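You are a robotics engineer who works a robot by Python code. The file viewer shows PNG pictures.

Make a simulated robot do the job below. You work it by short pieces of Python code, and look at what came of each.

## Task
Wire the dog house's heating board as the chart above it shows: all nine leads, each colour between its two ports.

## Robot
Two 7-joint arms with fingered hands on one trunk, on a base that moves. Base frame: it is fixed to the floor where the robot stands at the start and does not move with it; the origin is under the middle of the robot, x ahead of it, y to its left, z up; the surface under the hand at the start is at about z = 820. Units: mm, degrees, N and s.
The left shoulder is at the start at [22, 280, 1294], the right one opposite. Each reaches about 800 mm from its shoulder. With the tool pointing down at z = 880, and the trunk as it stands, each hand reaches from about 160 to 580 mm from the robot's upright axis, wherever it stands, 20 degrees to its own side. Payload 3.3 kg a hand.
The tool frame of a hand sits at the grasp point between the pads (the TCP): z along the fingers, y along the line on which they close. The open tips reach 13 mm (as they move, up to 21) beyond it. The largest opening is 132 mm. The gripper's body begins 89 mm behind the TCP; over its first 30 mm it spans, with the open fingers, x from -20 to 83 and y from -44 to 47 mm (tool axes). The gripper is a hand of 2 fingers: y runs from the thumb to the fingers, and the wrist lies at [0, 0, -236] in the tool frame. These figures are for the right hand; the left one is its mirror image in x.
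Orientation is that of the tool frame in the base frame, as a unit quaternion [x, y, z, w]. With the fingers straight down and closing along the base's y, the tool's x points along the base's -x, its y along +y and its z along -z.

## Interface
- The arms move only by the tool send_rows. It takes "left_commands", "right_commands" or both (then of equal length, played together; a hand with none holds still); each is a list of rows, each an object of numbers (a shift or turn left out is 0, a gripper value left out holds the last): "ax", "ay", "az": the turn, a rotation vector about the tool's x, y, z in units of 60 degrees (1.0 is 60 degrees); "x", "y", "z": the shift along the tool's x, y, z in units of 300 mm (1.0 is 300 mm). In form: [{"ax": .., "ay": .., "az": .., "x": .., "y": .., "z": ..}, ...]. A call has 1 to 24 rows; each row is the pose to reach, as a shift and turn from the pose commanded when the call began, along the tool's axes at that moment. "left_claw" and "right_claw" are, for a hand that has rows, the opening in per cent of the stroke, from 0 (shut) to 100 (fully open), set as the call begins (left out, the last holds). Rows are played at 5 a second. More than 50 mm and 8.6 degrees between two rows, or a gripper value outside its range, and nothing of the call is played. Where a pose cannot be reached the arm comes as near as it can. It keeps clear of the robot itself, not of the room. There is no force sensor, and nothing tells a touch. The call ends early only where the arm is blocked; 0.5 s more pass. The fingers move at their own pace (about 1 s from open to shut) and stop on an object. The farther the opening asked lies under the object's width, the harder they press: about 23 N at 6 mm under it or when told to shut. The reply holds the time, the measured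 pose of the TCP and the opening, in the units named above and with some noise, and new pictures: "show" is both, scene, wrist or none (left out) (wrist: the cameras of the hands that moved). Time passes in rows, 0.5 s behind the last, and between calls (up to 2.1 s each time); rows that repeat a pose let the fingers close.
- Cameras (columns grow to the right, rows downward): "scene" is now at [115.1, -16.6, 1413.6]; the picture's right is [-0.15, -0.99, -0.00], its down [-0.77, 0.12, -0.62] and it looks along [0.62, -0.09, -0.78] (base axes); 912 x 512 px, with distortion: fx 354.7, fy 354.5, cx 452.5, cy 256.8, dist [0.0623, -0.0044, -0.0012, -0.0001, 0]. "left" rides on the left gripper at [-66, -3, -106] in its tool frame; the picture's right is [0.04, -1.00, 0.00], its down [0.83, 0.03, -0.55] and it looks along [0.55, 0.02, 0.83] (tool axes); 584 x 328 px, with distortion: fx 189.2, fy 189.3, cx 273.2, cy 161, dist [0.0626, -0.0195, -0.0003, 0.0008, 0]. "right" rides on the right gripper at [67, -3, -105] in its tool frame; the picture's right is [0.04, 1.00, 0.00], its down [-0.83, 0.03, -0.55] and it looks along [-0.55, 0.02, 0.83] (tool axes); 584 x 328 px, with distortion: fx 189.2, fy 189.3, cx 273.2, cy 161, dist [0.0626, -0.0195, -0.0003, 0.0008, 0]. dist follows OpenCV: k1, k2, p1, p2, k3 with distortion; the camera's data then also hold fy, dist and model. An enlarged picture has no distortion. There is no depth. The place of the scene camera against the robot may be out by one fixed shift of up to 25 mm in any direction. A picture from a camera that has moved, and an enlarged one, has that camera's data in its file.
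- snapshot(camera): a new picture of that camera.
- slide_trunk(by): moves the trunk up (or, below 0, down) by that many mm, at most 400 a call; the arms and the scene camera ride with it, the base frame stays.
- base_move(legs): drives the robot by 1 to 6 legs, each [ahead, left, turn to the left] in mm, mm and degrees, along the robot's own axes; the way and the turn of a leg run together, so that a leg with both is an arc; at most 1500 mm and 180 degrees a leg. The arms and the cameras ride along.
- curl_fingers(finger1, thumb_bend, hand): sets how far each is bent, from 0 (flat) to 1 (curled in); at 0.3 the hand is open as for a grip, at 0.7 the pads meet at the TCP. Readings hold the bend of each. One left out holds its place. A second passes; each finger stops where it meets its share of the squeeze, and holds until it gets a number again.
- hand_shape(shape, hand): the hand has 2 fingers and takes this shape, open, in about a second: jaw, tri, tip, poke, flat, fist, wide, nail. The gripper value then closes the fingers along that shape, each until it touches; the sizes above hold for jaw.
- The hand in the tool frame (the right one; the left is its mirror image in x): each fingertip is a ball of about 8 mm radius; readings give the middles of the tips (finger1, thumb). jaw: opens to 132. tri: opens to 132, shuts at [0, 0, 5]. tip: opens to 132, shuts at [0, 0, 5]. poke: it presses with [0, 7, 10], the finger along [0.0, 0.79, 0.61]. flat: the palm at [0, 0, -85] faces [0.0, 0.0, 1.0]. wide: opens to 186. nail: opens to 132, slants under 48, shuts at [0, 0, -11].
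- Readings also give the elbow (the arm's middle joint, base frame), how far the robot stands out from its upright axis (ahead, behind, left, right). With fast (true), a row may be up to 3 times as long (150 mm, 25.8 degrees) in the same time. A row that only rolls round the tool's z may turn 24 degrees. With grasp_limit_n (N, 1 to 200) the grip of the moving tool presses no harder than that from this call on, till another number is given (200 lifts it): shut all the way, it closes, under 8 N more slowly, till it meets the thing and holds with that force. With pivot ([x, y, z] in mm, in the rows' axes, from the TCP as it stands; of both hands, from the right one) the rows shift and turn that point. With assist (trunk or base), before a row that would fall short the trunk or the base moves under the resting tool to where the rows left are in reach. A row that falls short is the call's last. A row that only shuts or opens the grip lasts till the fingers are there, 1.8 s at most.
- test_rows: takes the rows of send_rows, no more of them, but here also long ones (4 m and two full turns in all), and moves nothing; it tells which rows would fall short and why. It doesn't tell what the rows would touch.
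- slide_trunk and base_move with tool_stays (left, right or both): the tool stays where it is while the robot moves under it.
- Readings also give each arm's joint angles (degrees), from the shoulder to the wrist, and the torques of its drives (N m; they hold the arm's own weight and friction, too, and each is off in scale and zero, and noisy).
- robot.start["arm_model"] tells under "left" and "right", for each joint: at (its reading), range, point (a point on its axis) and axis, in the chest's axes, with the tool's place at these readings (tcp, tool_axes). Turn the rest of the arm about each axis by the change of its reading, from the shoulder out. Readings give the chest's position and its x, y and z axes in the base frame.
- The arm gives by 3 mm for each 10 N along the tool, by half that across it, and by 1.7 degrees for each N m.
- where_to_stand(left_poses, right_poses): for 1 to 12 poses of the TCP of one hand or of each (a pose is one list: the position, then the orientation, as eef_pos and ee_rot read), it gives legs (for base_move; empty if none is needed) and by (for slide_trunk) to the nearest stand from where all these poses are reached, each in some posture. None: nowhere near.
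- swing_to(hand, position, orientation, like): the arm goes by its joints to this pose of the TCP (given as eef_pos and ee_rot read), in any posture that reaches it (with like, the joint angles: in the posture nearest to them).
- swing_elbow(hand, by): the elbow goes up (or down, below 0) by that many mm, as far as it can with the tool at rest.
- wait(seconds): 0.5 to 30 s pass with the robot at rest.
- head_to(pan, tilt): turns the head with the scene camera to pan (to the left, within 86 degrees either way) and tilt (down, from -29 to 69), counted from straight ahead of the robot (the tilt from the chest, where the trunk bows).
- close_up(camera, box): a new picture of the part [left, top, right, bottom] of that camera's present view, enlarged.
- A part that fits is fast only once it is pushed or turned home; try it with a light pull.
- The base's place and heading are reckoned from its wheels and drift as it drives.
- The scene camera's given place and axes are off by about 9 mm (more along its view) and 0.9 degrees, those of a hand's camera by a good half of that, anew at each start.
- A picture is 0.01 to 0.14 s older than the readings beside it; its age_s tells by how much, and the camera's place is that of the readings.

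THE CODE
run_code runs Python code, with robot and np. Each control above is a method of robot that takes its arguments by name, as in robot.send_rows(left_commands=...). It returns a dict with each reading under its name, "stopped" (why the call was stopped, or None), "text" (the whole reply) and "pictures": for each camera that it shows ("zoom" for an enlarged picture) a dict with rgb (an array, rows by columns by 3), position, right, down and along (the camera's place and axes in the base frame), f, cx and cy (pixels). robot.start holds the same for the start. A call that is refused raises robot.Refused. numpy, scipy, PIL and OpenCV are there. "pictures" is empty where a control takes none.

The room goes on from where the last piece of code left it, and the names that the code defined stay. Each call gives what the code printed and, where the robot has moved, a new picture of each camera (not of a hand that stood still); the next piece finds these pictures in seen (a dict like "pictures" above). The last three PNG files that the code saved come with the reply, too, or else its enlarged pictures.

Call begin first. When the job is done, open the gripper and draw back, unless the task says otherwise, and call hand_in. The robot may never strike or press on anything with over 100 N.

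Request:
begin()

```text
The code runs in /workdir/runs/start0.
clock: 0.0
left_eef_pos: [344.5, 34.9, 1238.6]
left_ee_rot: [0.0, 1.0, 0.001, -0.001]
left_width: 131.8
left_shape: jaw
left_bend: [0.3, 0.3]
left_fingertips: [[0.4, 73.9, 4.6], [-0.8, -75.5, 4.4]]
left_joint angles: [140.8, -8.8, -106.6, 73.3, -83.6, 54.4, -102.4]
left_joint torques: [10.12, 5.62, 2.38, -3.39, -0.04, 0.04, -0.01]
left_elbow: [205.3, 206.1, 1506.6]
right_eef_pos: [302.5, -276.7, 1135.5]
right_ee_rot: [0.001, 1.0, 0.0, -0.001]
right_width: 131.9
right_shape: jaw
right_bend: [0.3, 0.3]
right_fingertips: [[0.9, 74.2, 4.8], [-0.3, -73.8, 5.0]]
right_joint angles: [131.0, 43.7, -104.3, 128.2, -83.6, 31.4, 82.7]
right_joint torques: [11.64, -2.57, 3.58, -3.03, -0.06, 0.04, 0.07]
right_elbow: [201.5, -462.0, 1438.2]
trunk travel left (down, up): [-575.0, 186.0]
robot x, y, heading: [1.0, -1.0, 0.1]
stands out: [437.0, 280.0, 338.0, 530.0]
chest position: [5.0, -2.2, 1292.3]
chest axes: [[0.9999, 0.0, -0.0105], [0.0, 1.0, 0.0015], [0.0105, -0.0015, 0.9999]]
head pan, tilt: [-8.4, 51.4]
at 0 s; pictures: scene, right, left
```

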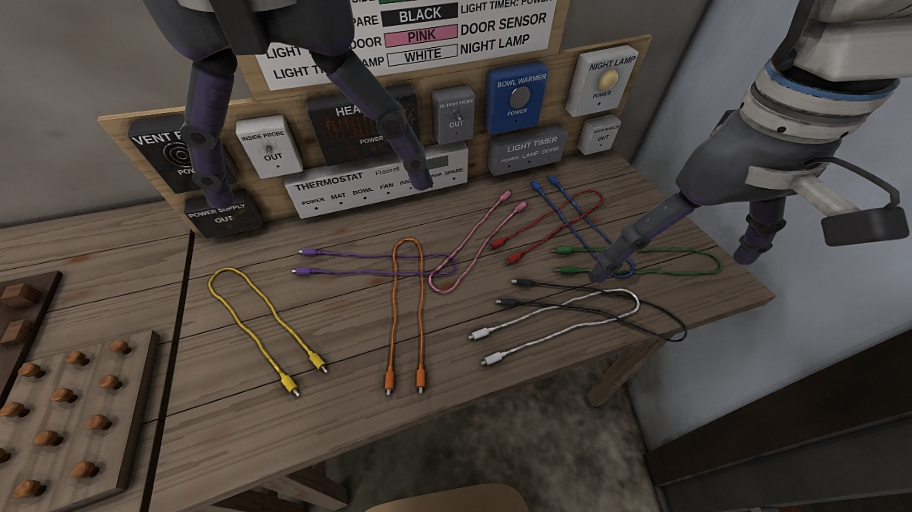

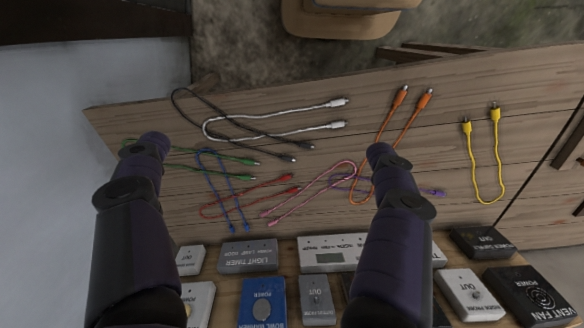

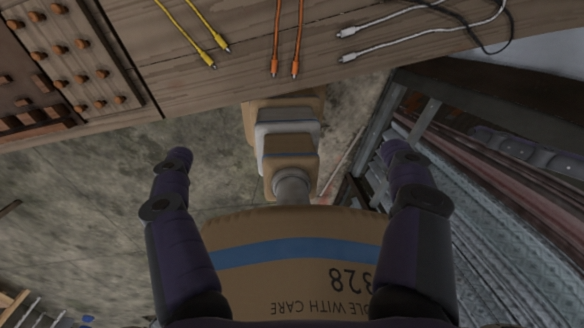

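```python
import json
print({k:(v if k not in('pictures','text') else None) for k,v in robot.start.items()})
for k,p in robot.start['pictures'].items():
    print(k,{a:b for a,b in p.items() if a!='rgb'})
r=robot.head_to(pan=-8,tilt=20)
print(r['text'])
```

```text
{'stopped': None, 'text': None, 'clock': 0.0, 'left_eef_pos': [344.5, 34.9, 1238.6], 'left_ee_rot': [0.0, 1.0, 0.001, -0.001], 'left_width': 131.8, 'left_shape': 'jaw', 'left_bend': [0.3, 0.3], 'left_fingertips': [[0.4, 73.9, 4.6], [-0.8, -75.5, 4.4]], 'left_joint angles': [140.8, -8.8, -106.6, 73.3, -83.6, 54.4, -102.4], 'left_joint torques': [10.12, 5.62, 2.38, -3.39, -0.04, 0.04, -0.01], 'left_elbow': [205.3, 206.1, 1506.6], 'right_eef_pos': [302.5, -276.7, 1135.5], 'right_ee_rot': [0.001, 1.0, 0.0, -0.001], 'right_width': 131.9, 'right_shape': 'jaw', 'right_bend': [0.3, 0.3], 'right_fingertips': [[0.9, 74.2, 4.8], [-0.3, -73.8, 5.0]], 'right_joint angles': [131.0, 43.7, -104.3, 128.2, -83.6, 31.4, 82.7], 'right_joint torques': [11.64, -2.57, 3.58, -3.03, -0.06, 0.04, 0.07], 'right_elbow': [201.5, -462.0, 1438.2], 'trunk travel left (down, up)': [-575.0, 186.0], 'robot x, y, heading': [1.0, -1.0, 0.1], 'stands out': [437.0, 280.0, 338.0, 530.0], 'chest position': [5.0, -2.2, 1292.3], 'chest axes': [[0.9999, 0.0, -0.0105], [0.0, 1.0, 0.0015], [0.0105, -0.0015, 0.9999]], 'head pan, tilt': [-8.4, 51.4], 'pictures': None, 'arm_model': {'left': {'at': [140.81, -8.81, -106.6, 73.3, -83.61, 54.37, -102.43], 'range': [[-66.0, 170.0], [-23.0, 147.0], [-147.0, 147.0], [2.0, 144.0], [-84.0, 84.0], [-115.0, 115.0], [-172.0, 172.0]], 'point': [[15.9, 216.1, 0.6], [15.9, 282.2, 0.5], [70.2, 268.9, 67.6], [200.7, 211.1, 215.9], [276.5, 26.3, 227.4], [333.2, 38.6, 186.8], [333.9, 38.5, 131.9]], 'axis': [[0.0, -1.0, 0.0015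], [-0.7771, 0.001, 0.6294], [-0.622, 0.1519, -0.7681], [0.7722, 0.2814, -0.5696], [-0.5585, -0.1268, -0.8198], [-0.2151, 0.9766, -0.0045], [-0.0128, 0.0018, 0.9999]], 'slides': [False, False, False, False, False, False, False], 'tcp': [336.2, 38.2, -49.5], 'tool_axes': [[-0.9999, 0.0, -0.0128], [0.0001, 1.0, -0.0018], [0.0128, -0.0018, -0.9999]]}, 'right': {'at': [130.99, 43.71, -104.28, 128.23, -83.59, 31.41, 82.66], 'range': [[-66.0, 170.0], [-23.0, 147.0], [-147.0, 147.0], [2.0, 144.0], [-84.0, 84.0], [-115.0, 115.0], [-172.0, 172.0]], 'point': [[15.9, -212.2, 1.3], [15.9, -278.3, 1.4], [63.4, -338.6, 43.0], [193.2, -459.5, 147.4], [253.9, -268.9, 143.6], [291.3, -273.8, 83.6], [292.0, -274.0, 28.6]], 'axis': [[0.0, -1.0, 0.0015], [0.6583, -0.0011, -0.7528], [0.5441, -0.6903, 0.4768], [-0.5097, 0.1795, 0.8414], [0.8399, -0.1086, 0.5319], [0.1288, 0.9917, -0.0009], [0.0124, -0.0025, -0.9999]], 'slides': [False, False, False, False, False, False, False], 'tcp': [294.2, -274.4, -152.7], 'tool_axes': [[-0.9999, 0.001, -0.0124], [0.001, 1.0, -0.0025], [0.0124, -0.0025, -0.9999]]}}}
scene {'position': array([ 115.1,  -16.6, 1413.6]), 'right': array([-0.1466, -0.9892, -0.001 ]), 'down': array([-0.7745,  0.1154, -0.6219]), 'along': array([ 0.6153, -0.0904, -0.7831]), 'f': 354.7, 'cx': 452.5, 'cy': 256.8, 'fy': 354.5, 'dist': array([ 0.0623, -0.0044, -0.0012, -0.0001,  0.    ]), 'model': 'radial', 'age_s': 0.024}
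right {'position': array([ 234.8, -279.8, 1238.9]), 'right': array([-3.860e-02,  9.993e-01,  9.000e-04]), 'down': array([0.8337, 0.0317, 0.5514]), 'along': array([ 0.551 ,  0.022 , -0.8342]), 'f': 189.2, 'cx': 273.2, 'cy': 161.0, 'fy': 189.3, 'dist': array([ 0.0626, -0.0195, -0.0003,  0.0008,  0.    ]), 'model': 'radial', 'age_s': 0.046}
left {'position': array([ 411.4,   32.7, 1342.4]), 'right': array([-4.100e-02, -9.992e-01, -8.000e-04]), 'down': array([-0.8316,  0.0337,  0.5543]), 'along': array([-0.5538,  0.0234, -0.8323]), 'f': 189.2, 'cx': 273.2, 'cy': 161.0, 'fy': 189.3, 'dist': array([ 0.0626, -0.0195, -0.0003,  0.0008,  0.    ]), 'model': 'radial', 'age_s': 0.029}
clock: 1.4
left_eef_pos: [344.4, 34.7, 1238.7]
left_ee_rot: [0.0, 1.0, 0.001, -0.001]
left_width: 131.8
left_shape: jaw
left_bend: [0.3, 0.3]
left_fingertips: [[0.4, 73.9, 4.6], [-0.8, -75.5, 4.4]]
left_joint angles: [140.9, -9.0, -106.8, 73.1, -83.7, 54.6, -102.6]
left_joint torques: [10.03, 5.51, 2.49, -3.29, -0.05, 0.05, -0.02]
left_elbow: [207.8, 204.7, 1506.1]
right_eef_pos: [302.6, -276.7, 1135.6]
right_ee_rot: [0.001, 1.0, 0.001, -0.001]
right_width: 131.9
right_shape: jaw
right_bend: [0.3, 0.3]
right_fingertips: [[0.9, 74.2, 4.8], [-0.3, -73.8, 5.0]]
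right_joint angles: [131.0, 43.7, -104.3, 128.1, -83.6, 31.5, 82.5]
right_joint torques: [11.39, -2.59, 3.6, -2.97, -0.07, 0.05, 0.07]
right_elbow: [201.5, -462.0, 1438.2]
trunk travel left (down, up): [-575.0, 186.0]
robot x, y, heading: [1.0, -1.0, 0.1]
stands out: [437.0, 280.0, 338.0, 530.0]
chest position: [5.0, -2.2, 1292.3]
chest axes: [[0.9999, 0.0, -0.0106], [0.0, 1.0, 0.0015], [0.0106, -0.0015, 0.9999]]
head pan, tilt: [-8.0, 20.0]
at 1 s; pictures: scene
```

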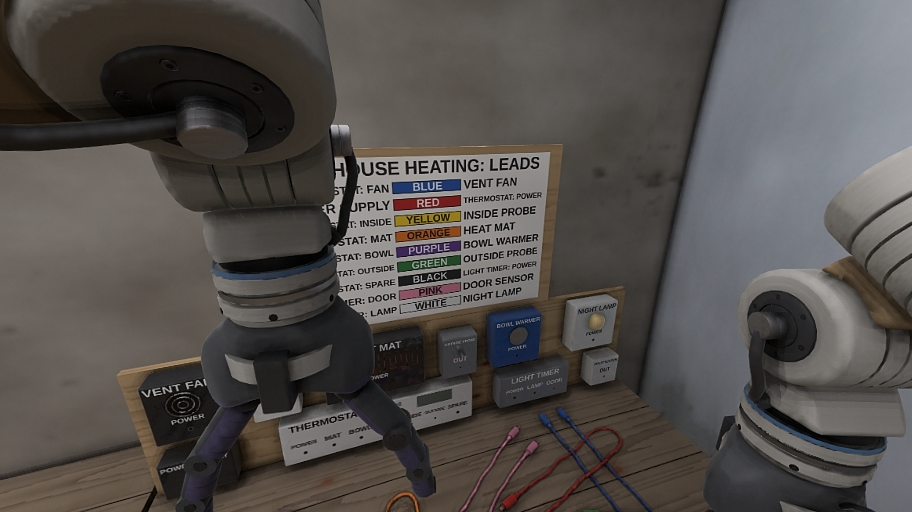

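```python
import numpy as np, cv2
from PIL import Image, ImageDraw
from scipy.spatial.transform import Rotation as Rot, Slerp
np.set_printoptions(precision=2,suppress=True,linewidth=150)
S={'r':r}
def upd(r):
    S['r']=r; return r
def pose(h):
    r=S['r']; return np.array(r[h+'_eef_pos'],float), Rot.from_quat(r[h+'_ee_rot'])
def mkrows(p0,R0,way,step=40,ang=7.5):
    rows=[];pp,RR=p0,R0
    for (p,R) in way:
        p=np.array(p,float)
        d=np.linalg.norm(p-pp); a=np.degrees((RR.inv()*R).magnitude())
        n=max(1,int(np.ceil(max(d/step,a/ang))))
        rv=(RR.inv()*R).as_rotvec()
        for i in range(1,n+1):
            t=i/n
            pi=pp+(p-pp)*t; Ri=RR*Rot.from_rotvec(rv*t)
            s=R0.inv().apply(pi-p0)/300; v=np.degrees((R0.inv()*Ri).as_rotvec())/60
            rows.append(dict(x=float(s[0]),y=float(s[1]),z=float(s[2]),ax=float(v[0]),ay=float(v[1]),az=float(v[2])))
        pp,RR=p,R
    return rows
def brief(h=None):
    r=S['r']
    for k in ([h] if h else ['left','right']):
        print(k,'pos',r[k+'_eef_pos'],'rot',r[k+'_ee_rot'],'w',r[k+'_width'],'J',r[k+'_joint angles'],'elb',r[k+'_elbow'])
    print('t',r['clock'],'stopped',r['stopped'],'chest',r['chest position'],'xyh',r['robot x, y, heading'])
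def go(h,p=None,R=None,claw=None,step=40,ang=7.5,show=None,quiet=False,**kw):
    p0,R0=pose(h)
    if p is None:p=p0
    if R is None:R=R0
    p=np.array(p,float)
    n=len(mkrows(p0,R0,[(p,R)],step,ang))
    k=int(np.ceil(n/23))
    pa,Ra=p0,R0; rv=(Ra.inv()*R).as_rotvec()
    for j in range(1,k+1):
        p0,R0=pose(h)
        rows=mkrows(p0,R0,[(pa+(p-pa)*j/k,Ra*Rot.from_rotvec(rv*j/k))],step,ang)
        a={h+'_commands':rows}
        if claw is not None:a[h+'_claw']=claw
        if show and j==k:a['show']=show
        r=upd(robot.send_rows(**a,**kw))
        if r['stopped']: print('STOPPED',r['stopped']); break
    pe,Re=pose(h)
    if not quiet or np.linalg.norm(pe-p)>4: print(h,'at',pe,'err',pe-p,'ang err %.1f'%np.degrees((Re.inv()*R).magnitude()),'w',r[h+'_width'])
    return r
def ray(pic,uv):
    uv=np.array(uv,float).reshape(-1,1,2)
    K=np.array([[pic['f'],0,pic['cx']],[0,pic.get('fy',pic['f']),pic['cy']],[0,0,1]])
    d=pic.get('dist',None)
    d=np.zeros(5) if d is None else np.array(d,float)
    xy=cv2.undistortPointsIter(uv,K,d,None,None,(cv2.TERM_CRITERIA_COUNT|cv2.TERM_CRITERIA_EPS,50,1e-9)).reshape(-1,2)
    v=xy[:,:1]*pic['right']+xy[:,1:]*pic['down']+pic['along']
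    v/=np.linalg.norm(v,axis=1,keepdims=True)
    return v[0] if len(v)==1 else v
def hit(pic,uv,z=820,n=None,p=None):
    v=np.atleast_2d(ray(pic,uv)); o=np.array(pic['position'])
    if n is None: n=np.array([0,0,1.]);p=np.array([0,0,z])
    t=((p-o)@n)/(v@n)
    out=o+v*t[:,None]
    return out[0] if len(out)==1 else out
def proj(pic,P):
    P=np.atleast_2d(np.array(P,float))-pic['position']
    X=np.stack([P@pic['right'],P@pic['down'],P@pic['along']],1)
    K=np.array([[pic['f'],0,pic['cx']],[0,pic.get('fy',pic['f']),pic['cy']],[0,0,1]])
    d=pic.get('dist',None); d=np.zeros(5) if d is None else np.array(d,float)
    uv=cv2.projectPoints(X,np.zeros(3),np.zeros(3),K,d)[0].reshape(-1,2)
    return uv[0] if len(uv)==1 else uv
def tri(obs):
    A=np.zeros((3,3));b=np.zeros(3)
    for pic,uv in obs:
        v=ray(pic,uv);M=np.eye(3)-np.outer(v,v);A+=M;b+=M@pic['position']
    P=np.linalg.solve(A,b)
    return P,[float(np.round(np.linalg.norm(np.cross(P-pic['position'],ray(pic,uv))),1)) for pic,uv in obs]
def save(pic,name,scale=1):
    im=Image.fromarray(pic['rgb'] if isinstance(pic,dict) else pic)
    if scale!=1: im=im.resize((int(im.width*scale),int(im.height*scale)),Image.LANCZOS)
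    im.save(name)
def zoom(cam,box,name=None):
    r=robot.close_up(camera=cam,box=[int(b) for b in box]); p=r['pictures']['zoom']
    if name: save(p,name)
    return p
def snap(cam):
    return robot.snapshot(camera=cam)['pictures'][cam]
RD=Rot.from_quat([0,1,0,0])
go('left',[300,330,1200],RD)
brief()
upd(robot.head_to(pan=-8,tilt=30))
z=zoom('scene',[260,60,600,280],'z1.png'); print({a:b for a,b in z.items() if a!='rgb'},z['rgb'].shape)
```

```text
left at [ 300.3  329.4 1199.5] err [ 0.3 -0.6 -0.5] ang err 0.2 w 131.8
left pos [300.3, 329.4, 1199.5] rot [0.0, 1.0, 0.001, -0.001] w 131.8 J [157.0, 43.3, -129.0, 120.2, -79.7, 44.1, -115.5] elb [126.7, 463.3, 1494.7]
right pos [302.4, -276.7, 1135.3] rot [0.001, 1.0, 0.0, -0.001] w 131.9 J [131.0, 43.8, -104.3, 128.0, -83.7, 31.5, 82.3] elb [200.4, -460.4, 1434.2]
t 4.1 stopped None chest [5.7, 0.3, 1292.0] xyh [1.0, -1.0, 0.1]
{'position': array([ 138.5,  -16.9, 1455.2]), 'right': array([-0.14, -0.99,  0.  ]), 'down': array([-0.5 ,  0.07, -0.87]), 'along': array([ 0.86, -0.12, -0.5 ]), 'f': 843.0, 'cx': 507.2, 'cy': 458.6, 'age_s': 0.039} (514, 912, 3)
at 5 s; pictures: scene, left, z1.png
```

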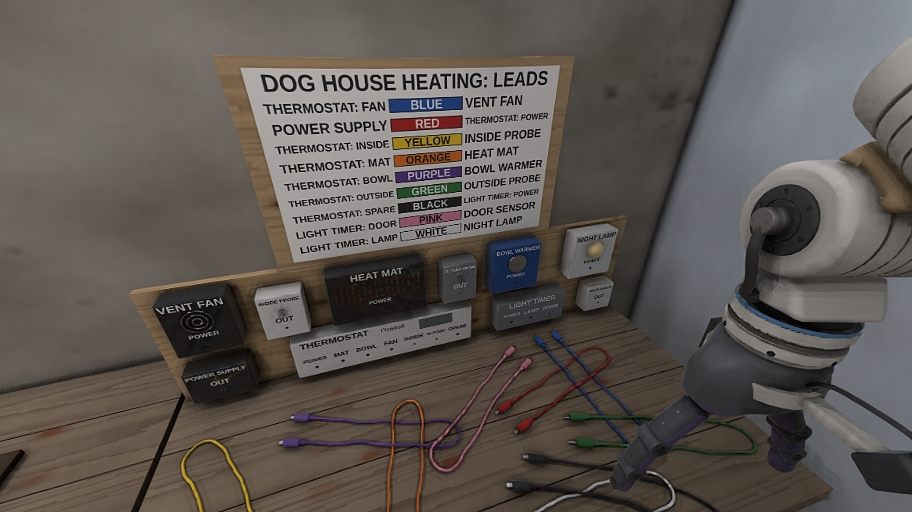

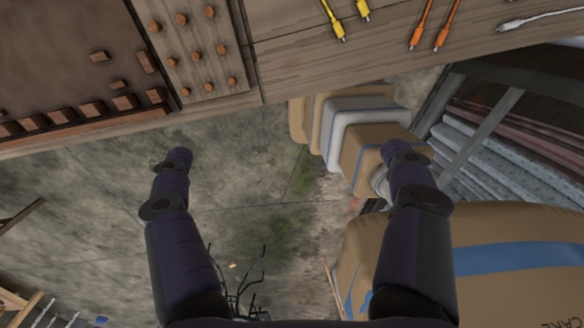

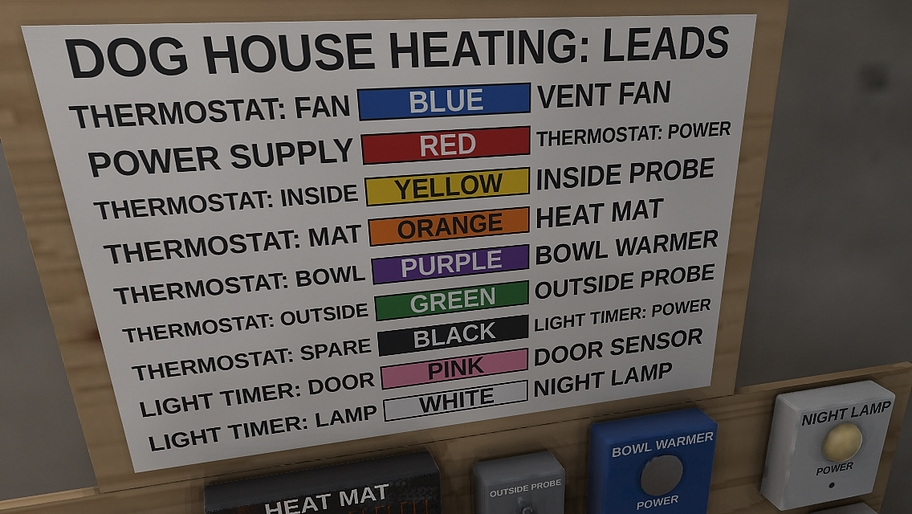

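```python
sA=seen['scene']
zA1=zoom('scene',[130,270,330,410],'z1.png')
zA2=zoom('scene',[285,250,485,380],'z2.png')
zA3=zoom('scene',[460,215,640,340],'z3.png')
for z in (zA1,zA2,zA3):print({a:b for a,b in z.items() if a!='rgb'},z['rgb'].shape)
```

```text
{'position': array([ 138.5,  -16.9, 1455.2]), 'right': array([-0.14, -0.99,  0.  ]), 'down': array([-0.5 ,  0.07, -0.87]), 'along': array([ 0.86, -0.12, -0.5 ]), 'f': 1321.4, 'cx': 1255.3, 'cy': -48.3, 'age_s': 0.039} (514, 912, 3)
{'position': array([ 138.5,  -16.9, 1455.2]), 'right': array([-0.14, -0.99,  0.  ]), 'down': array([-0.5 ,  0.07, -0.87]), 'along': array([ 0.86, -0.12, -0.5 ]), 'f': 1410.1, 'cx': 719.9, 'cy': 26.9, 'age_s': 0.039} (514, 912, 3)
{'position': array([ 138.5,  -16.9, 1455.2]), 'right': array([-0.14, -0.99,  0.  ]), 'down': array([-0.5 ,  0.07, -0.87]), 'along': array([ 0.86, -0.12, -0.5 ]), 'f': 1460.3, 'cx': 60.7, 'cy': 171.8, 'age_s': 0.039} (514, 912, 3)
at 5 s; pictures: z1.png, z2.png, z3.png
```

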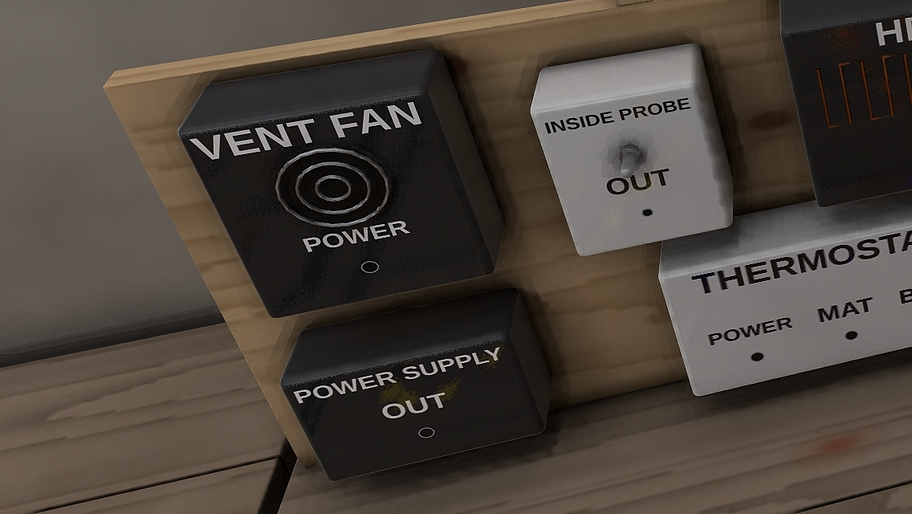

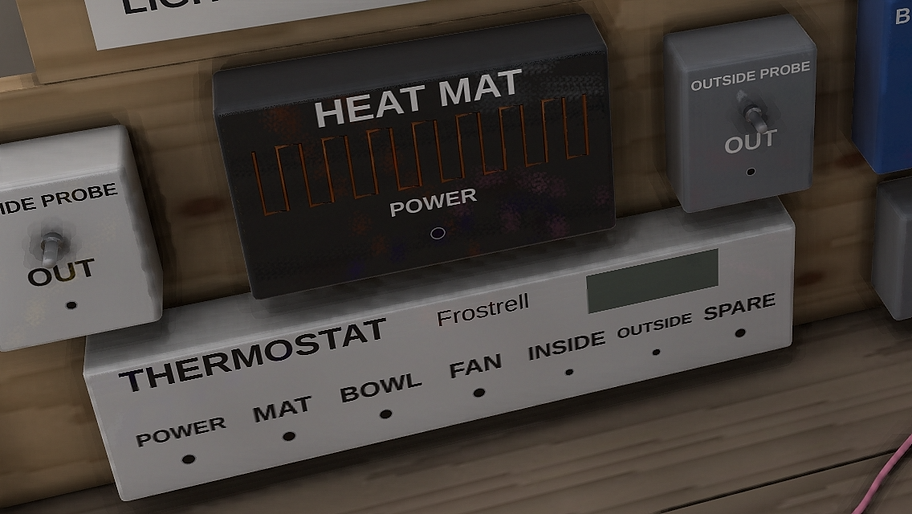

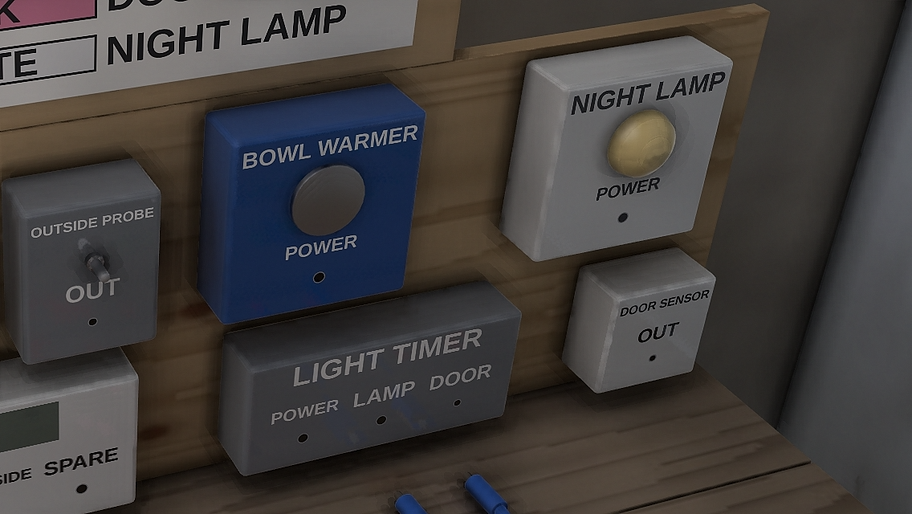

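```python
go('right',[250,-420,1200],RD)
upd(robot.head_to(pan=-10,tilt=52))
sB=snap('scene')
zB1=zoom('scene',[180,220,450,410],'z1.png')
zB2=zoom('scene',[410,160,740,380],'z2.png')
```

```text
right at [ 259.6 -386.1 1187.1] err [  9.6  33.9 -12.9] ang err 0.2 w 131.9
at 8 s; pictures: scene, right, z1.png, z2.png
```

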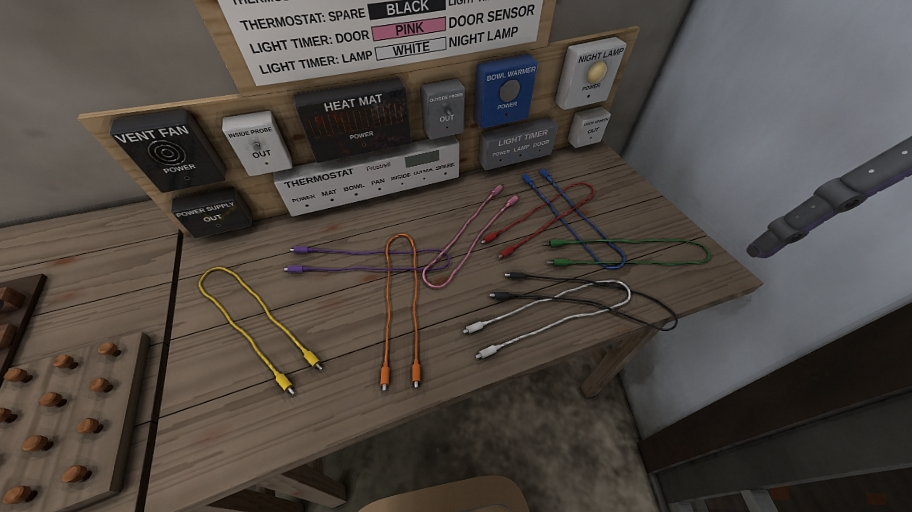

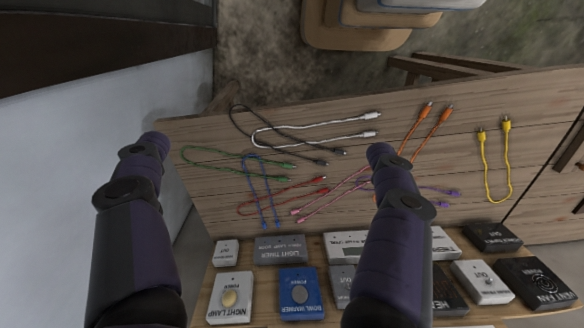

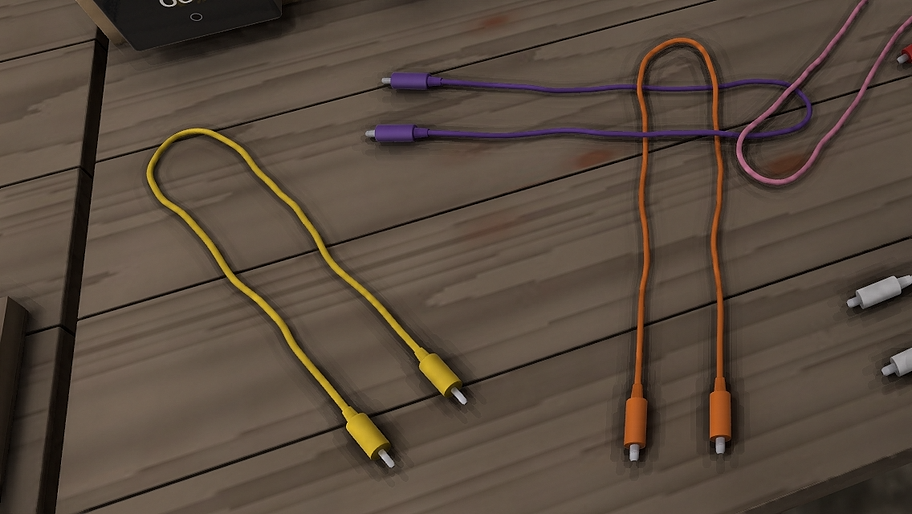

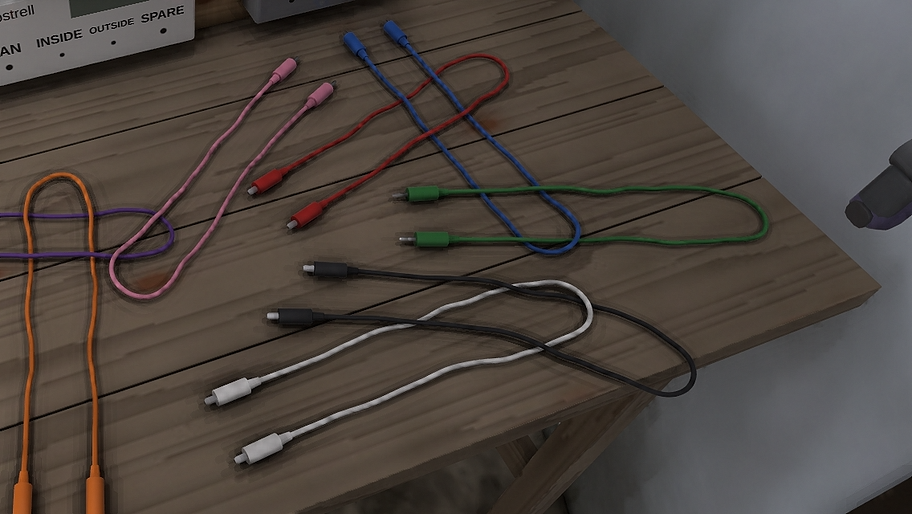

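```python
print(S['r']['text'])
sR=seen['right']
print('table corners',hit(sB,[[762,284],[605,145],[144,512],[180,232],[400,414]]))
pl={'yel':[[283,382],[312,358]],'ora':[[384,375],[416,373]],'pur':[[298,250],[294,268]],'pink':[[497,189],[512,201]],'red':[[489,237],[505,253]],'blue':[[526,179],[544,173]],'green':[[556,243],[559,263]],'black':[[517,275],[501,295]],'white':[[474,327],[488,351]]}
for k,v in pl.items():print(k,hit(sB,v,826).tolist())
print(tri([(sB,[762,284]),(robot.start['pictures']['right'],[81,109]),(sR,[153,120])]))
print(tri([(sB,[283,382]),(robot.start['pictures']['right'],[495,114]),(sR,[507,125])]))
print('board', hit(sB,[[180,232],[605,145]]))
```

```text
clock: 8.3
left_eef_pos: [300.4, 328.9, 1199.5]
left_ee_rot: [0.0, 1.0, 0.001, -0.001]
left_width: 131.8
left_shape: jaw
left_bend: [0.3, 0.3]
left_fingertips: [[0.4, 73.9, 4.6], [-0.8, -75.5, 4.4]]
left_joint angles: [156.8, 43.3, -129.0, 120.0, -79.7, 44.1, -115.6]
left_joint torques: [7.81, -4.37, 3.69, -3.0, -0.04, 0.04, -0.02]
left_elbow: [126.6, 463.7, 1495.0]
right_eef_pos: [259.0, -385.2, 1188.4]
right_ee_rot: [0.001, 1.0, 0.0, -0.001]
right_width: 131.9
right_shape: jaw
right_bend: [0.3, 0.3]
right_fingertips: [[0.9, 74.2, 4.8], [-0.3, -73.8, 5.0]]
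right_joint angles: [169.3, 54.0, -139.9, 127.7, -84.9, 42.8, 56.3]
right_joint torques: [7.01, -5.86, 3.21, -3.84, -0.07, 0.02, 0.08]
right_elbow: [78.9, -506.4, 1471.6]
trunk travel left (down, up): [-575.0, 186.0]
robot x, y, heading: [1.0, -1.0, 0.1]
stands out: [392.0, 280.0, 536.0, 579.0]
chest position: [5.0, -0.5, 1292.5]
chest axes: [[1.0, 0.0, -0.0097], [0.0, 1.0, 0.0003], [0.0097, -0.0003, 1.0]]
head pan, tilt: [-10.0, 52.0]
table corners [[ 396.97 -670.42  820.  ]
 [ 874.73 -575.13  820.  ]
 [ 219.69  371.39  820.  ]
 [ 733.4   470.18  820.  ]
 [ 273.93   37.21  820.  ]]
yel [[355.57600815917493, 217.91966963015557, 826.0], [388.08390749567417, 175.6349033902441, 826.0]]
ora [[336.9101102795882, 57.90615339617825, 826.0], [330.78449562863614, 5.654272732838091, 826.0]]
pur [[634.6904071115351, 219.98645446961643, 826.0], [587.9025338095819, 223.71677893386826, 826.0]]
pink [[749.1224682152642, -239.93564260154272, 826.0], [701.8017244820816, -264.4802667666977, 826.0]]
red [[601.1584562966434, -184.33340570344237, 826.0], [551.807990707378, -206.9933393190499, 826.0]]
blue [[772.1483831493289, -320.3000452086548, 826.0], [786.085074238059, -371.68778334385206, 826.0]]
green [[559.4104656755721, -321.5040958981687, 826.0], [507.161069587692, -308.8492393601222, 826.0]]
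black [[492.92071630471565, -215.83334460048772, 826.0], [452.86552397808805, -172.21550902487056, 826.0]]
white [[395.6459517496972, -106.73159547604945, 826.0], [347.1481604906549, -120.98209336150774, 826.0]]
(array([ 404.04, -706.94,  793.89]), [8.7, 7.4, 3.8])
(array([370.69, 226.93, 807.21]), [6.8, 3.7, 4.0])
board [[ 733.4   470.18  820.  ]
 [ 874.73 -575.13  820.  ]]
at 8 s; pictures: none, as the robot has not moved
```

```python
go('right',[330,-280,1130],RD)
brief()
V={}
for nm,(pa,ti) in dict(a=(-70,30),b=(-60,65),c=(60,45)).items():
    r=upd(robot.head_to(pan=pa,tilt=ti));V[nm]=r['pictures']['scene'];save(V[nm],nm+'.png')
upd(robot.head_to(pan=0,tilt=69));
```

```text
right at [ 328.1 -285.1 1129.5] err [-1.9 -5.1 -0.5] ang err 0.2 w 131.9
left pos [300.2, 329.4, 1200.8] rot [0.0, 1.0, 0.001, -0.001] w 131.8 J [157.1, 43.4, -128.9, 120.3, -79.7, 44.1, -115.5] elb [129.0, 466.1, 1495.9]
right pos [328.1, -285.1, 1129.5] rot [0.0, 1.0, -0.001, -0.001] w 131.9 J [143.5, 37.0, -129.2, 121.9, -66.1, 32.5, 77.2] elb [185.4, -438.2, 1478.7]
t 9.6 stopped None chest [5.3, -0.1, 1292.5] xyh [1.0, -1.0, 0.1]
at 17 s; pictures: scene, right, a.png, b.png, c.png
```

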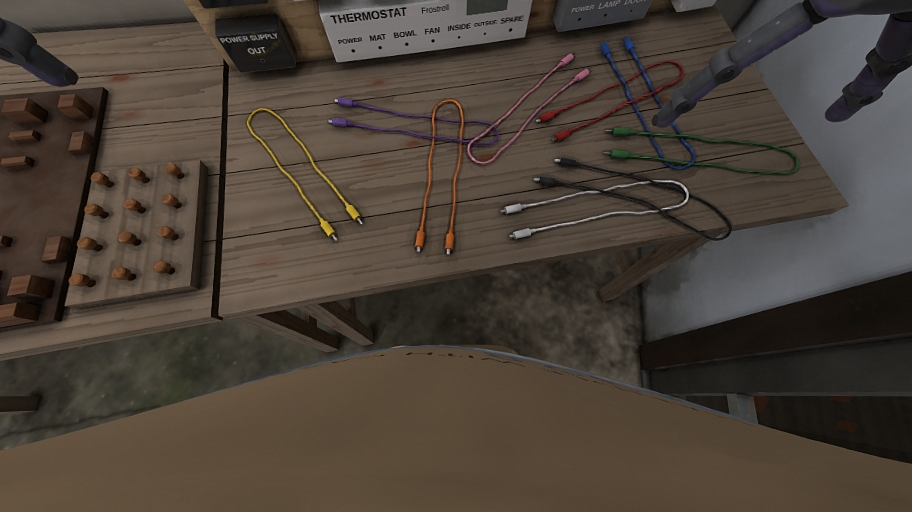

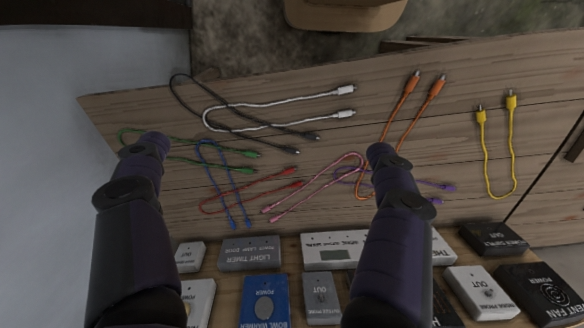

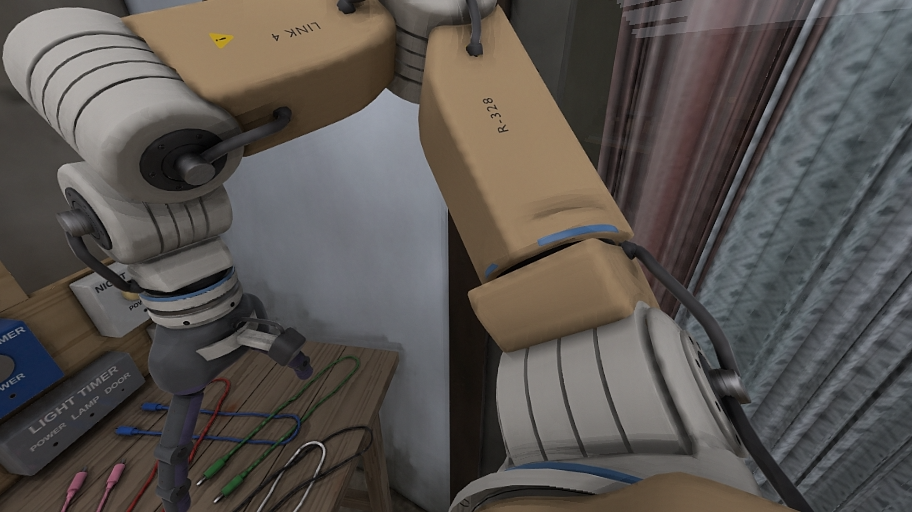

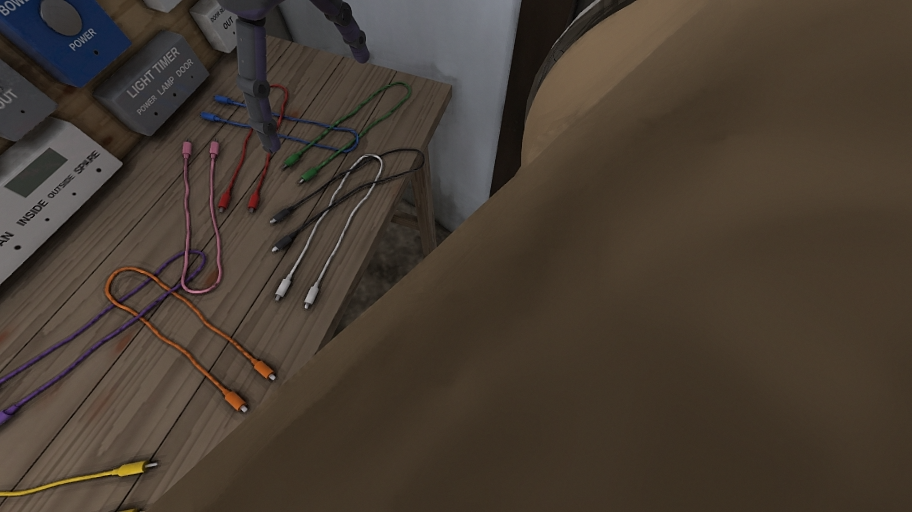

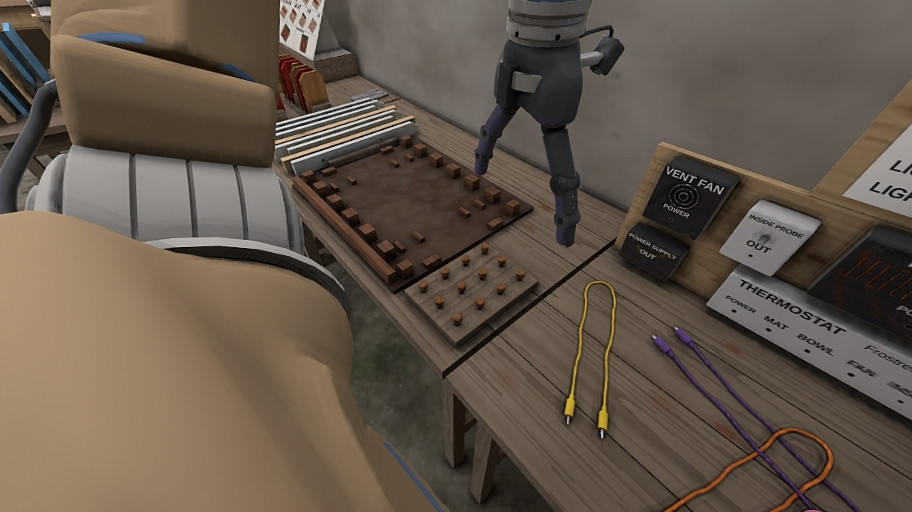

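```python
sC=seen['scene']
print('post foot',hit(sC,[[643,370],[600,300]],0), hit(sB,[[645,470],[582,393]],0))
print(tri([(sC,[643,345]),(sB,[641,444])]))
for uv in [(448,210),(448,500),(480,400),(600,200),(610,100),(760,410)]:
    print(uv,V['a']['position'],ray(V['a'],uv))
print(tri([(zA1,[426,433]),(V['c'],[639,256]),(sC,[262,61])]))
print(tri([(zA1,[370,267]),(sB,[187,178])]))
print(tri([(zA2,[188,459]),(V['c'],[735,311]),(sC,[353,50])]))
print(tri([(zA2,[740,333]),(V['b'],[96,189]),(sC,[514,29])]))
print(tri([(zA3,[303,438]),(V['a'],[47,441]),(V['b'],[155,117])]))
R0=robot.start['pictures']['right']
print(hit(R0,[[283,20],[425,15],[300,37],[380,40]],250))
```

```text
post foot [[ 178.03 -697.52    0.  ]
 [ 439.36 -584.81    0.  ]] [[ 187.75 -686.44    0.  ]
 [ 454.68 -582.01    0.  ]]
(array([ 240.73, -614.92,  197.45]), [1.1, 1.1])
(448, 210) [  58.8 -115.4 1455. ] [ 0.33 -0.86 -0.38]
(448, 500) [  58.8 -115.4 1455. ] [ 0.16 -0.41 -0.9 ]
(480, 400) [  58.8 -115.4 1455. ] [ 0.14 -0.6  -0.79]
(600, 200) [  58.8 -115.4 1455. ] [-0.06 -0.94 -0.33]
(610, 100) [  58.8 -115.4 1455. ] [-0.03 -0.99 -0.11]
(760, 410) [  58.8 -115.4 1455. ] [-0.41 -0.66 -0.63]
(array([708.39, 376.08, 852.37]), [4.5, 5.4, 0.9])
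(array([679.9 , 347.33, 995.23]), [0.5, 0.5])
(array([689.58, 183.17, 898.09]), [0.9, 2.1, 2.8])
(array([659.81, -95.9 , 957.36]), [14.6, 18.8, 6.7])
(array([ 767.18, -243.4 ,  902.13]), [3.8, 9.2, 8.4])
[[ 190.86 -240.54  250.  ]
 [ 161.28  329.22  250.  ]
 [ 245.12 -163.44  250.  ]
 [ 247.53  180.91  250.  ]]
at 17 s; pictures: none, as the robot has not moved
```

```python
def tool(yaw,th):
    # plug axis heading yaw (deg), tool pitched down by th from horizontal; camera behind (right hand)
    return Rot.from_euler('z',yaw,degrees=True)*Rot.from_euler('y',-(90-th),degrees=True)*RD
print(tool(0,65).as_matrix())
go('right',[430,-150,1100],tool(10,80),claw=11)
brief('right');print(S['r']['right_fingertips'],S['r']['right_bend'])
upd(robot.head_to(pan=-15,tilt=45))
s=snap('scene');uv=proj(s,pose('right')[0]);print(uv)
zoom('scene',[uv[0]-110,uv[1]-100,uv[0]+110,uv[1]+30],'z1.png')
zoom('right',[170,90,380,250],'z2.png');
```

```text
[[-0.91  0.    0.42]
 [ 0.    1.    0.  ]
 [-0.42  0.   -0.91]]
right at [ 430.4 -146.4 1100.1] err [0.4 3.6 0.1] ang err 0.3 w 19.9
right pos [430.4, -146.4, 1100.1] rot [-0.088, 0.992, 0.006, 0.089] w 19.9 J [129.2, 12.4, -123.0, 100.7, -57.4, 22.8, 77.0] elb [259.1, -321.5, 1464.1]
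t 19.0 stopped None chest [6.6, 1.2, 1292.9] xyh [1.0, -1.0, 0.1]
[[0.7, 12.2, 4.4], [-0.1, -20.2, 3.9]] [0.69, 0.62]
[479.81 252.77]
at 20 s; pictures: scene, right, z1.png, z2.png
```

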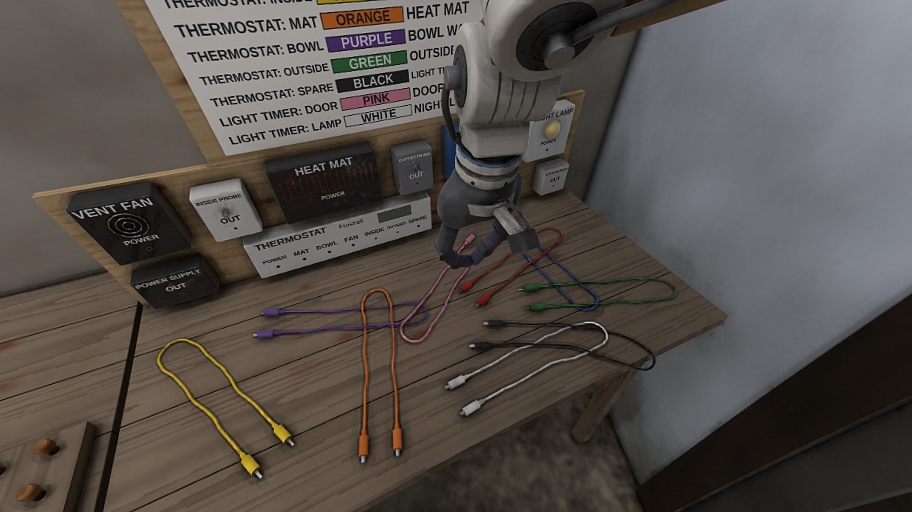

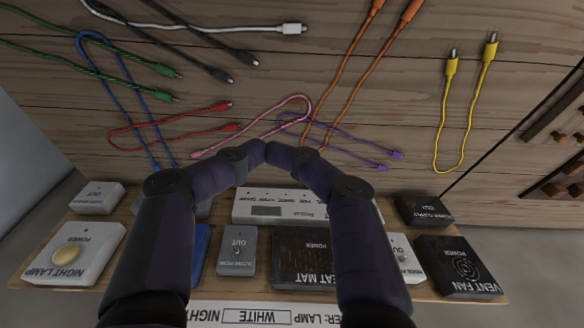

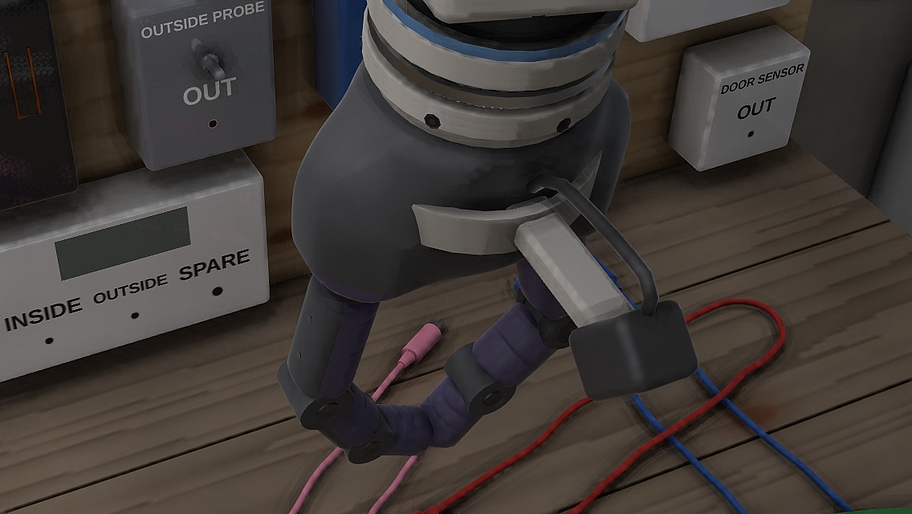

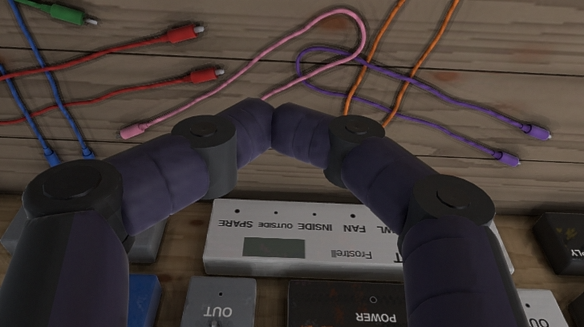

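```python
def fing(h='right'):
    r=S['r'];print(r[h+'_shape'],'w',r[h+'_width'],'tips',r[h+'_fingertips'],'bend',r[h+'_bend'])
fing()
upd(robot.wait(seconds=1));fing()
ims=[]
for sh in ['jaw','tip','nail']:
    upd(robot.hand_shape(shape=sh,hand='right'));fing()
    for c in (25,11):
        go('right',claw=c,quiet=True);upd(robot.wait(seconds=1));fing()
        ims.append(zoom('right',[170,100,380,220])['rgb'])
save(np.vstack([np.hstack(ims[i:i+2]) for i in (0,2,4)]),'z1.png')
```

```text
jaw w 11.1 tips [[-0.4, 2.2, -0.2], [0.2, -8.9, 0.6]] bend [0.74, 0.67]
jaw w 14.9 tips [[0.9, 15.4, 5.1], [0.5, -14.6, 4.2]] bend [0.66, 0.65]
jaw w 118.5 tips [[0.7, 69.8, 6.7], [0.2, -71.6, 5.1]] bend [0.32, 0.34]
jaw w 31.8 tips [[-0.5, 24.6, 5.4], [-0.1, -25.1, 5.0]] bend [0.6, 0.61]
jaw w 13.7 tips [[0.6, 14.4, 5.6], [-0.5, -15.5, 4.6]] bend [0.66, 0.66]
tip w 132.0 tips [[0.0, 73.0, 6.0], [0.6, -74.7, 5.1]] bend [0.31, 0.31]
tip w 33.4 tips [[0.1, 23.4, 5.0], [-0.5, -24.3, 4.2]] bend [0.6, 0.59]
tip w 14.5 tips [[-0.1, 15.4, 5.1], [-1.2, -16.1, 5.2]] bend [0.66, 0.66]
nail w 124.0 tips [[0.4, 72.4, 5.8], [0.2, -73.0, 4.6]] bend [0.31, 0.32]
nail w 33.6 tips [[-0.6, 23.9, -11.2], [-0.8, -25.3, -11.4]] bend [0.65, 0.49]
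nail w 14.7 tips [[0.0, 14.3, -10.6], [-0.4, -16.1, -12.3]] bend [0.71, 0.55]
at 41 s; pictures: scene, right, z1.png
```

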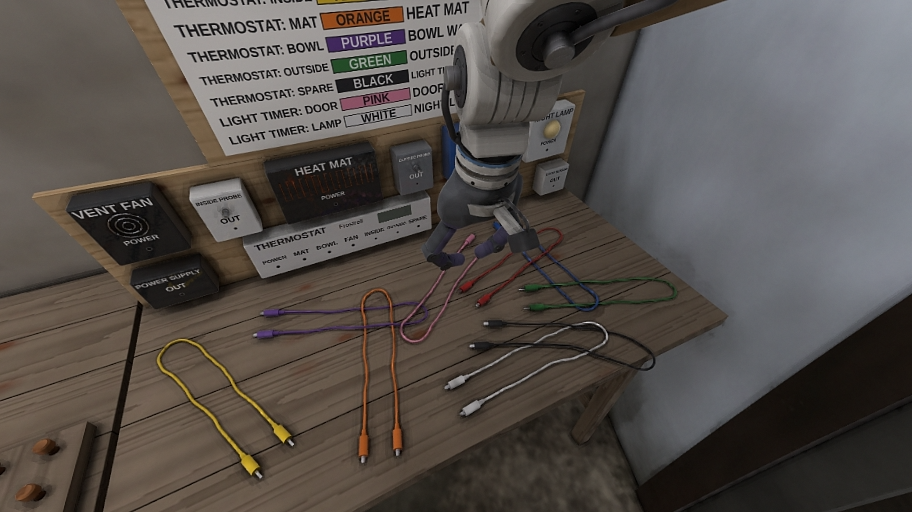

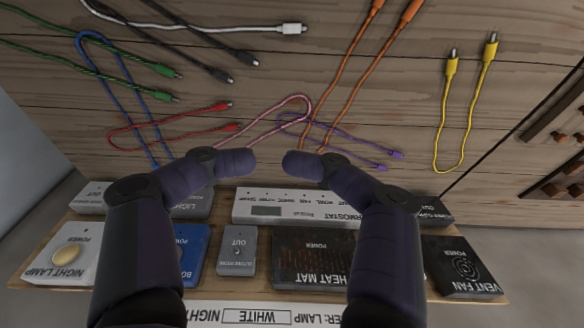

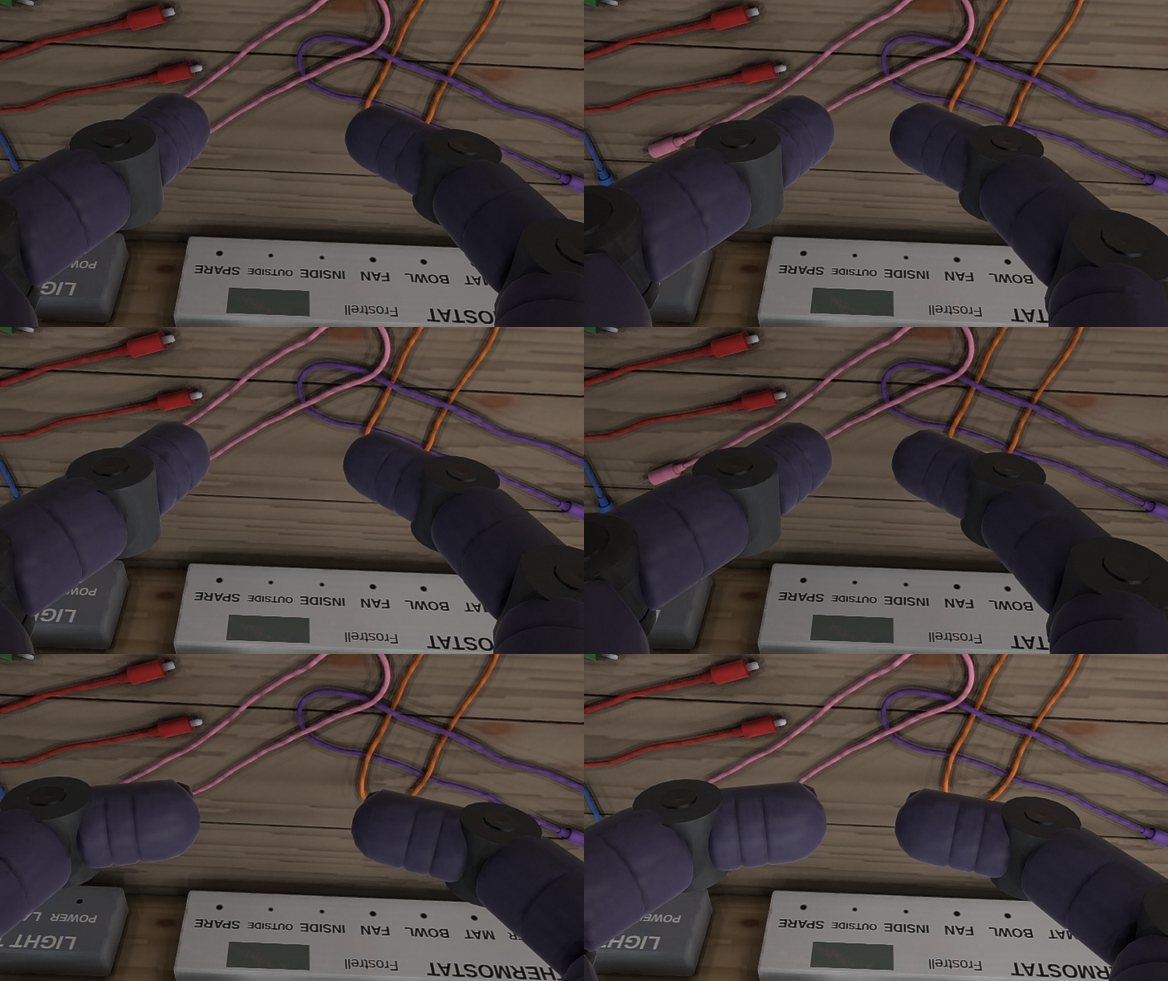

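```python
upd(robot.hand_shape(shape='jaw',hand='right'))
def P7(p,R): return [float(x) for x in p]+[float(x) for x in R.as_quat()]
for p in ([690,183,890],[720,-100,890],[770,-450,890],[770,-450,990],[680,350,990]):
    for th in (50,65):
        r=robot.where_to_stand(right_poses=[P7(p,tool(9,th))]);print(p,th,r['text'][:300])
zoom('left',[250,40,584,328],'z1.png');
```

```text
[690, 183, 890] 50 legs: [[0.0, 150.0, 0.0], [0.0, 0.0, 30.0]]
by: -200.0
[690, 183, 890] 65 legs: [[0.0, 0.0, 60.0]]
by: -100.0
[720, -100, 890] 50 legs: [[75.0, 0.0, 0.0], [0.0, 0.0, 15.0]]
by: -100.0
[720, -100, 890] 65 legs: [[75.0, 0.0, 0.0], [0.0, 0.0, 30.0]]
by: 0.0
[770, -450, 890] 50 legs: [[150.0, -75.0, 0.0]]
by: -200.0
[770, -450, 890] 65 legs: [[150.0, -75.0, 0.0], [0.0, 0.0, 15.0]]
by: -100.0
[770, -450, 990] 50 legs: [[150.0, -150.0, 0.0]]
by: -100.0
[770, -450, 990] 65 legs: [[150.0, -75.0, 0.0], [0.0, 0.0, 15.0]]
by: 0.0
[680, 350, 990] 50 legs: [[0.0, 150.0, 0.0], [0.0, 0.0, 60.0]]
by: 0.0
[680, 350, 990] 65 legs: [[0.0, 150.0, 0.0], [0.0, 0.0, 60.0]]
by: -100.0
at 42 s; pictures: scene, right, z1.png
```

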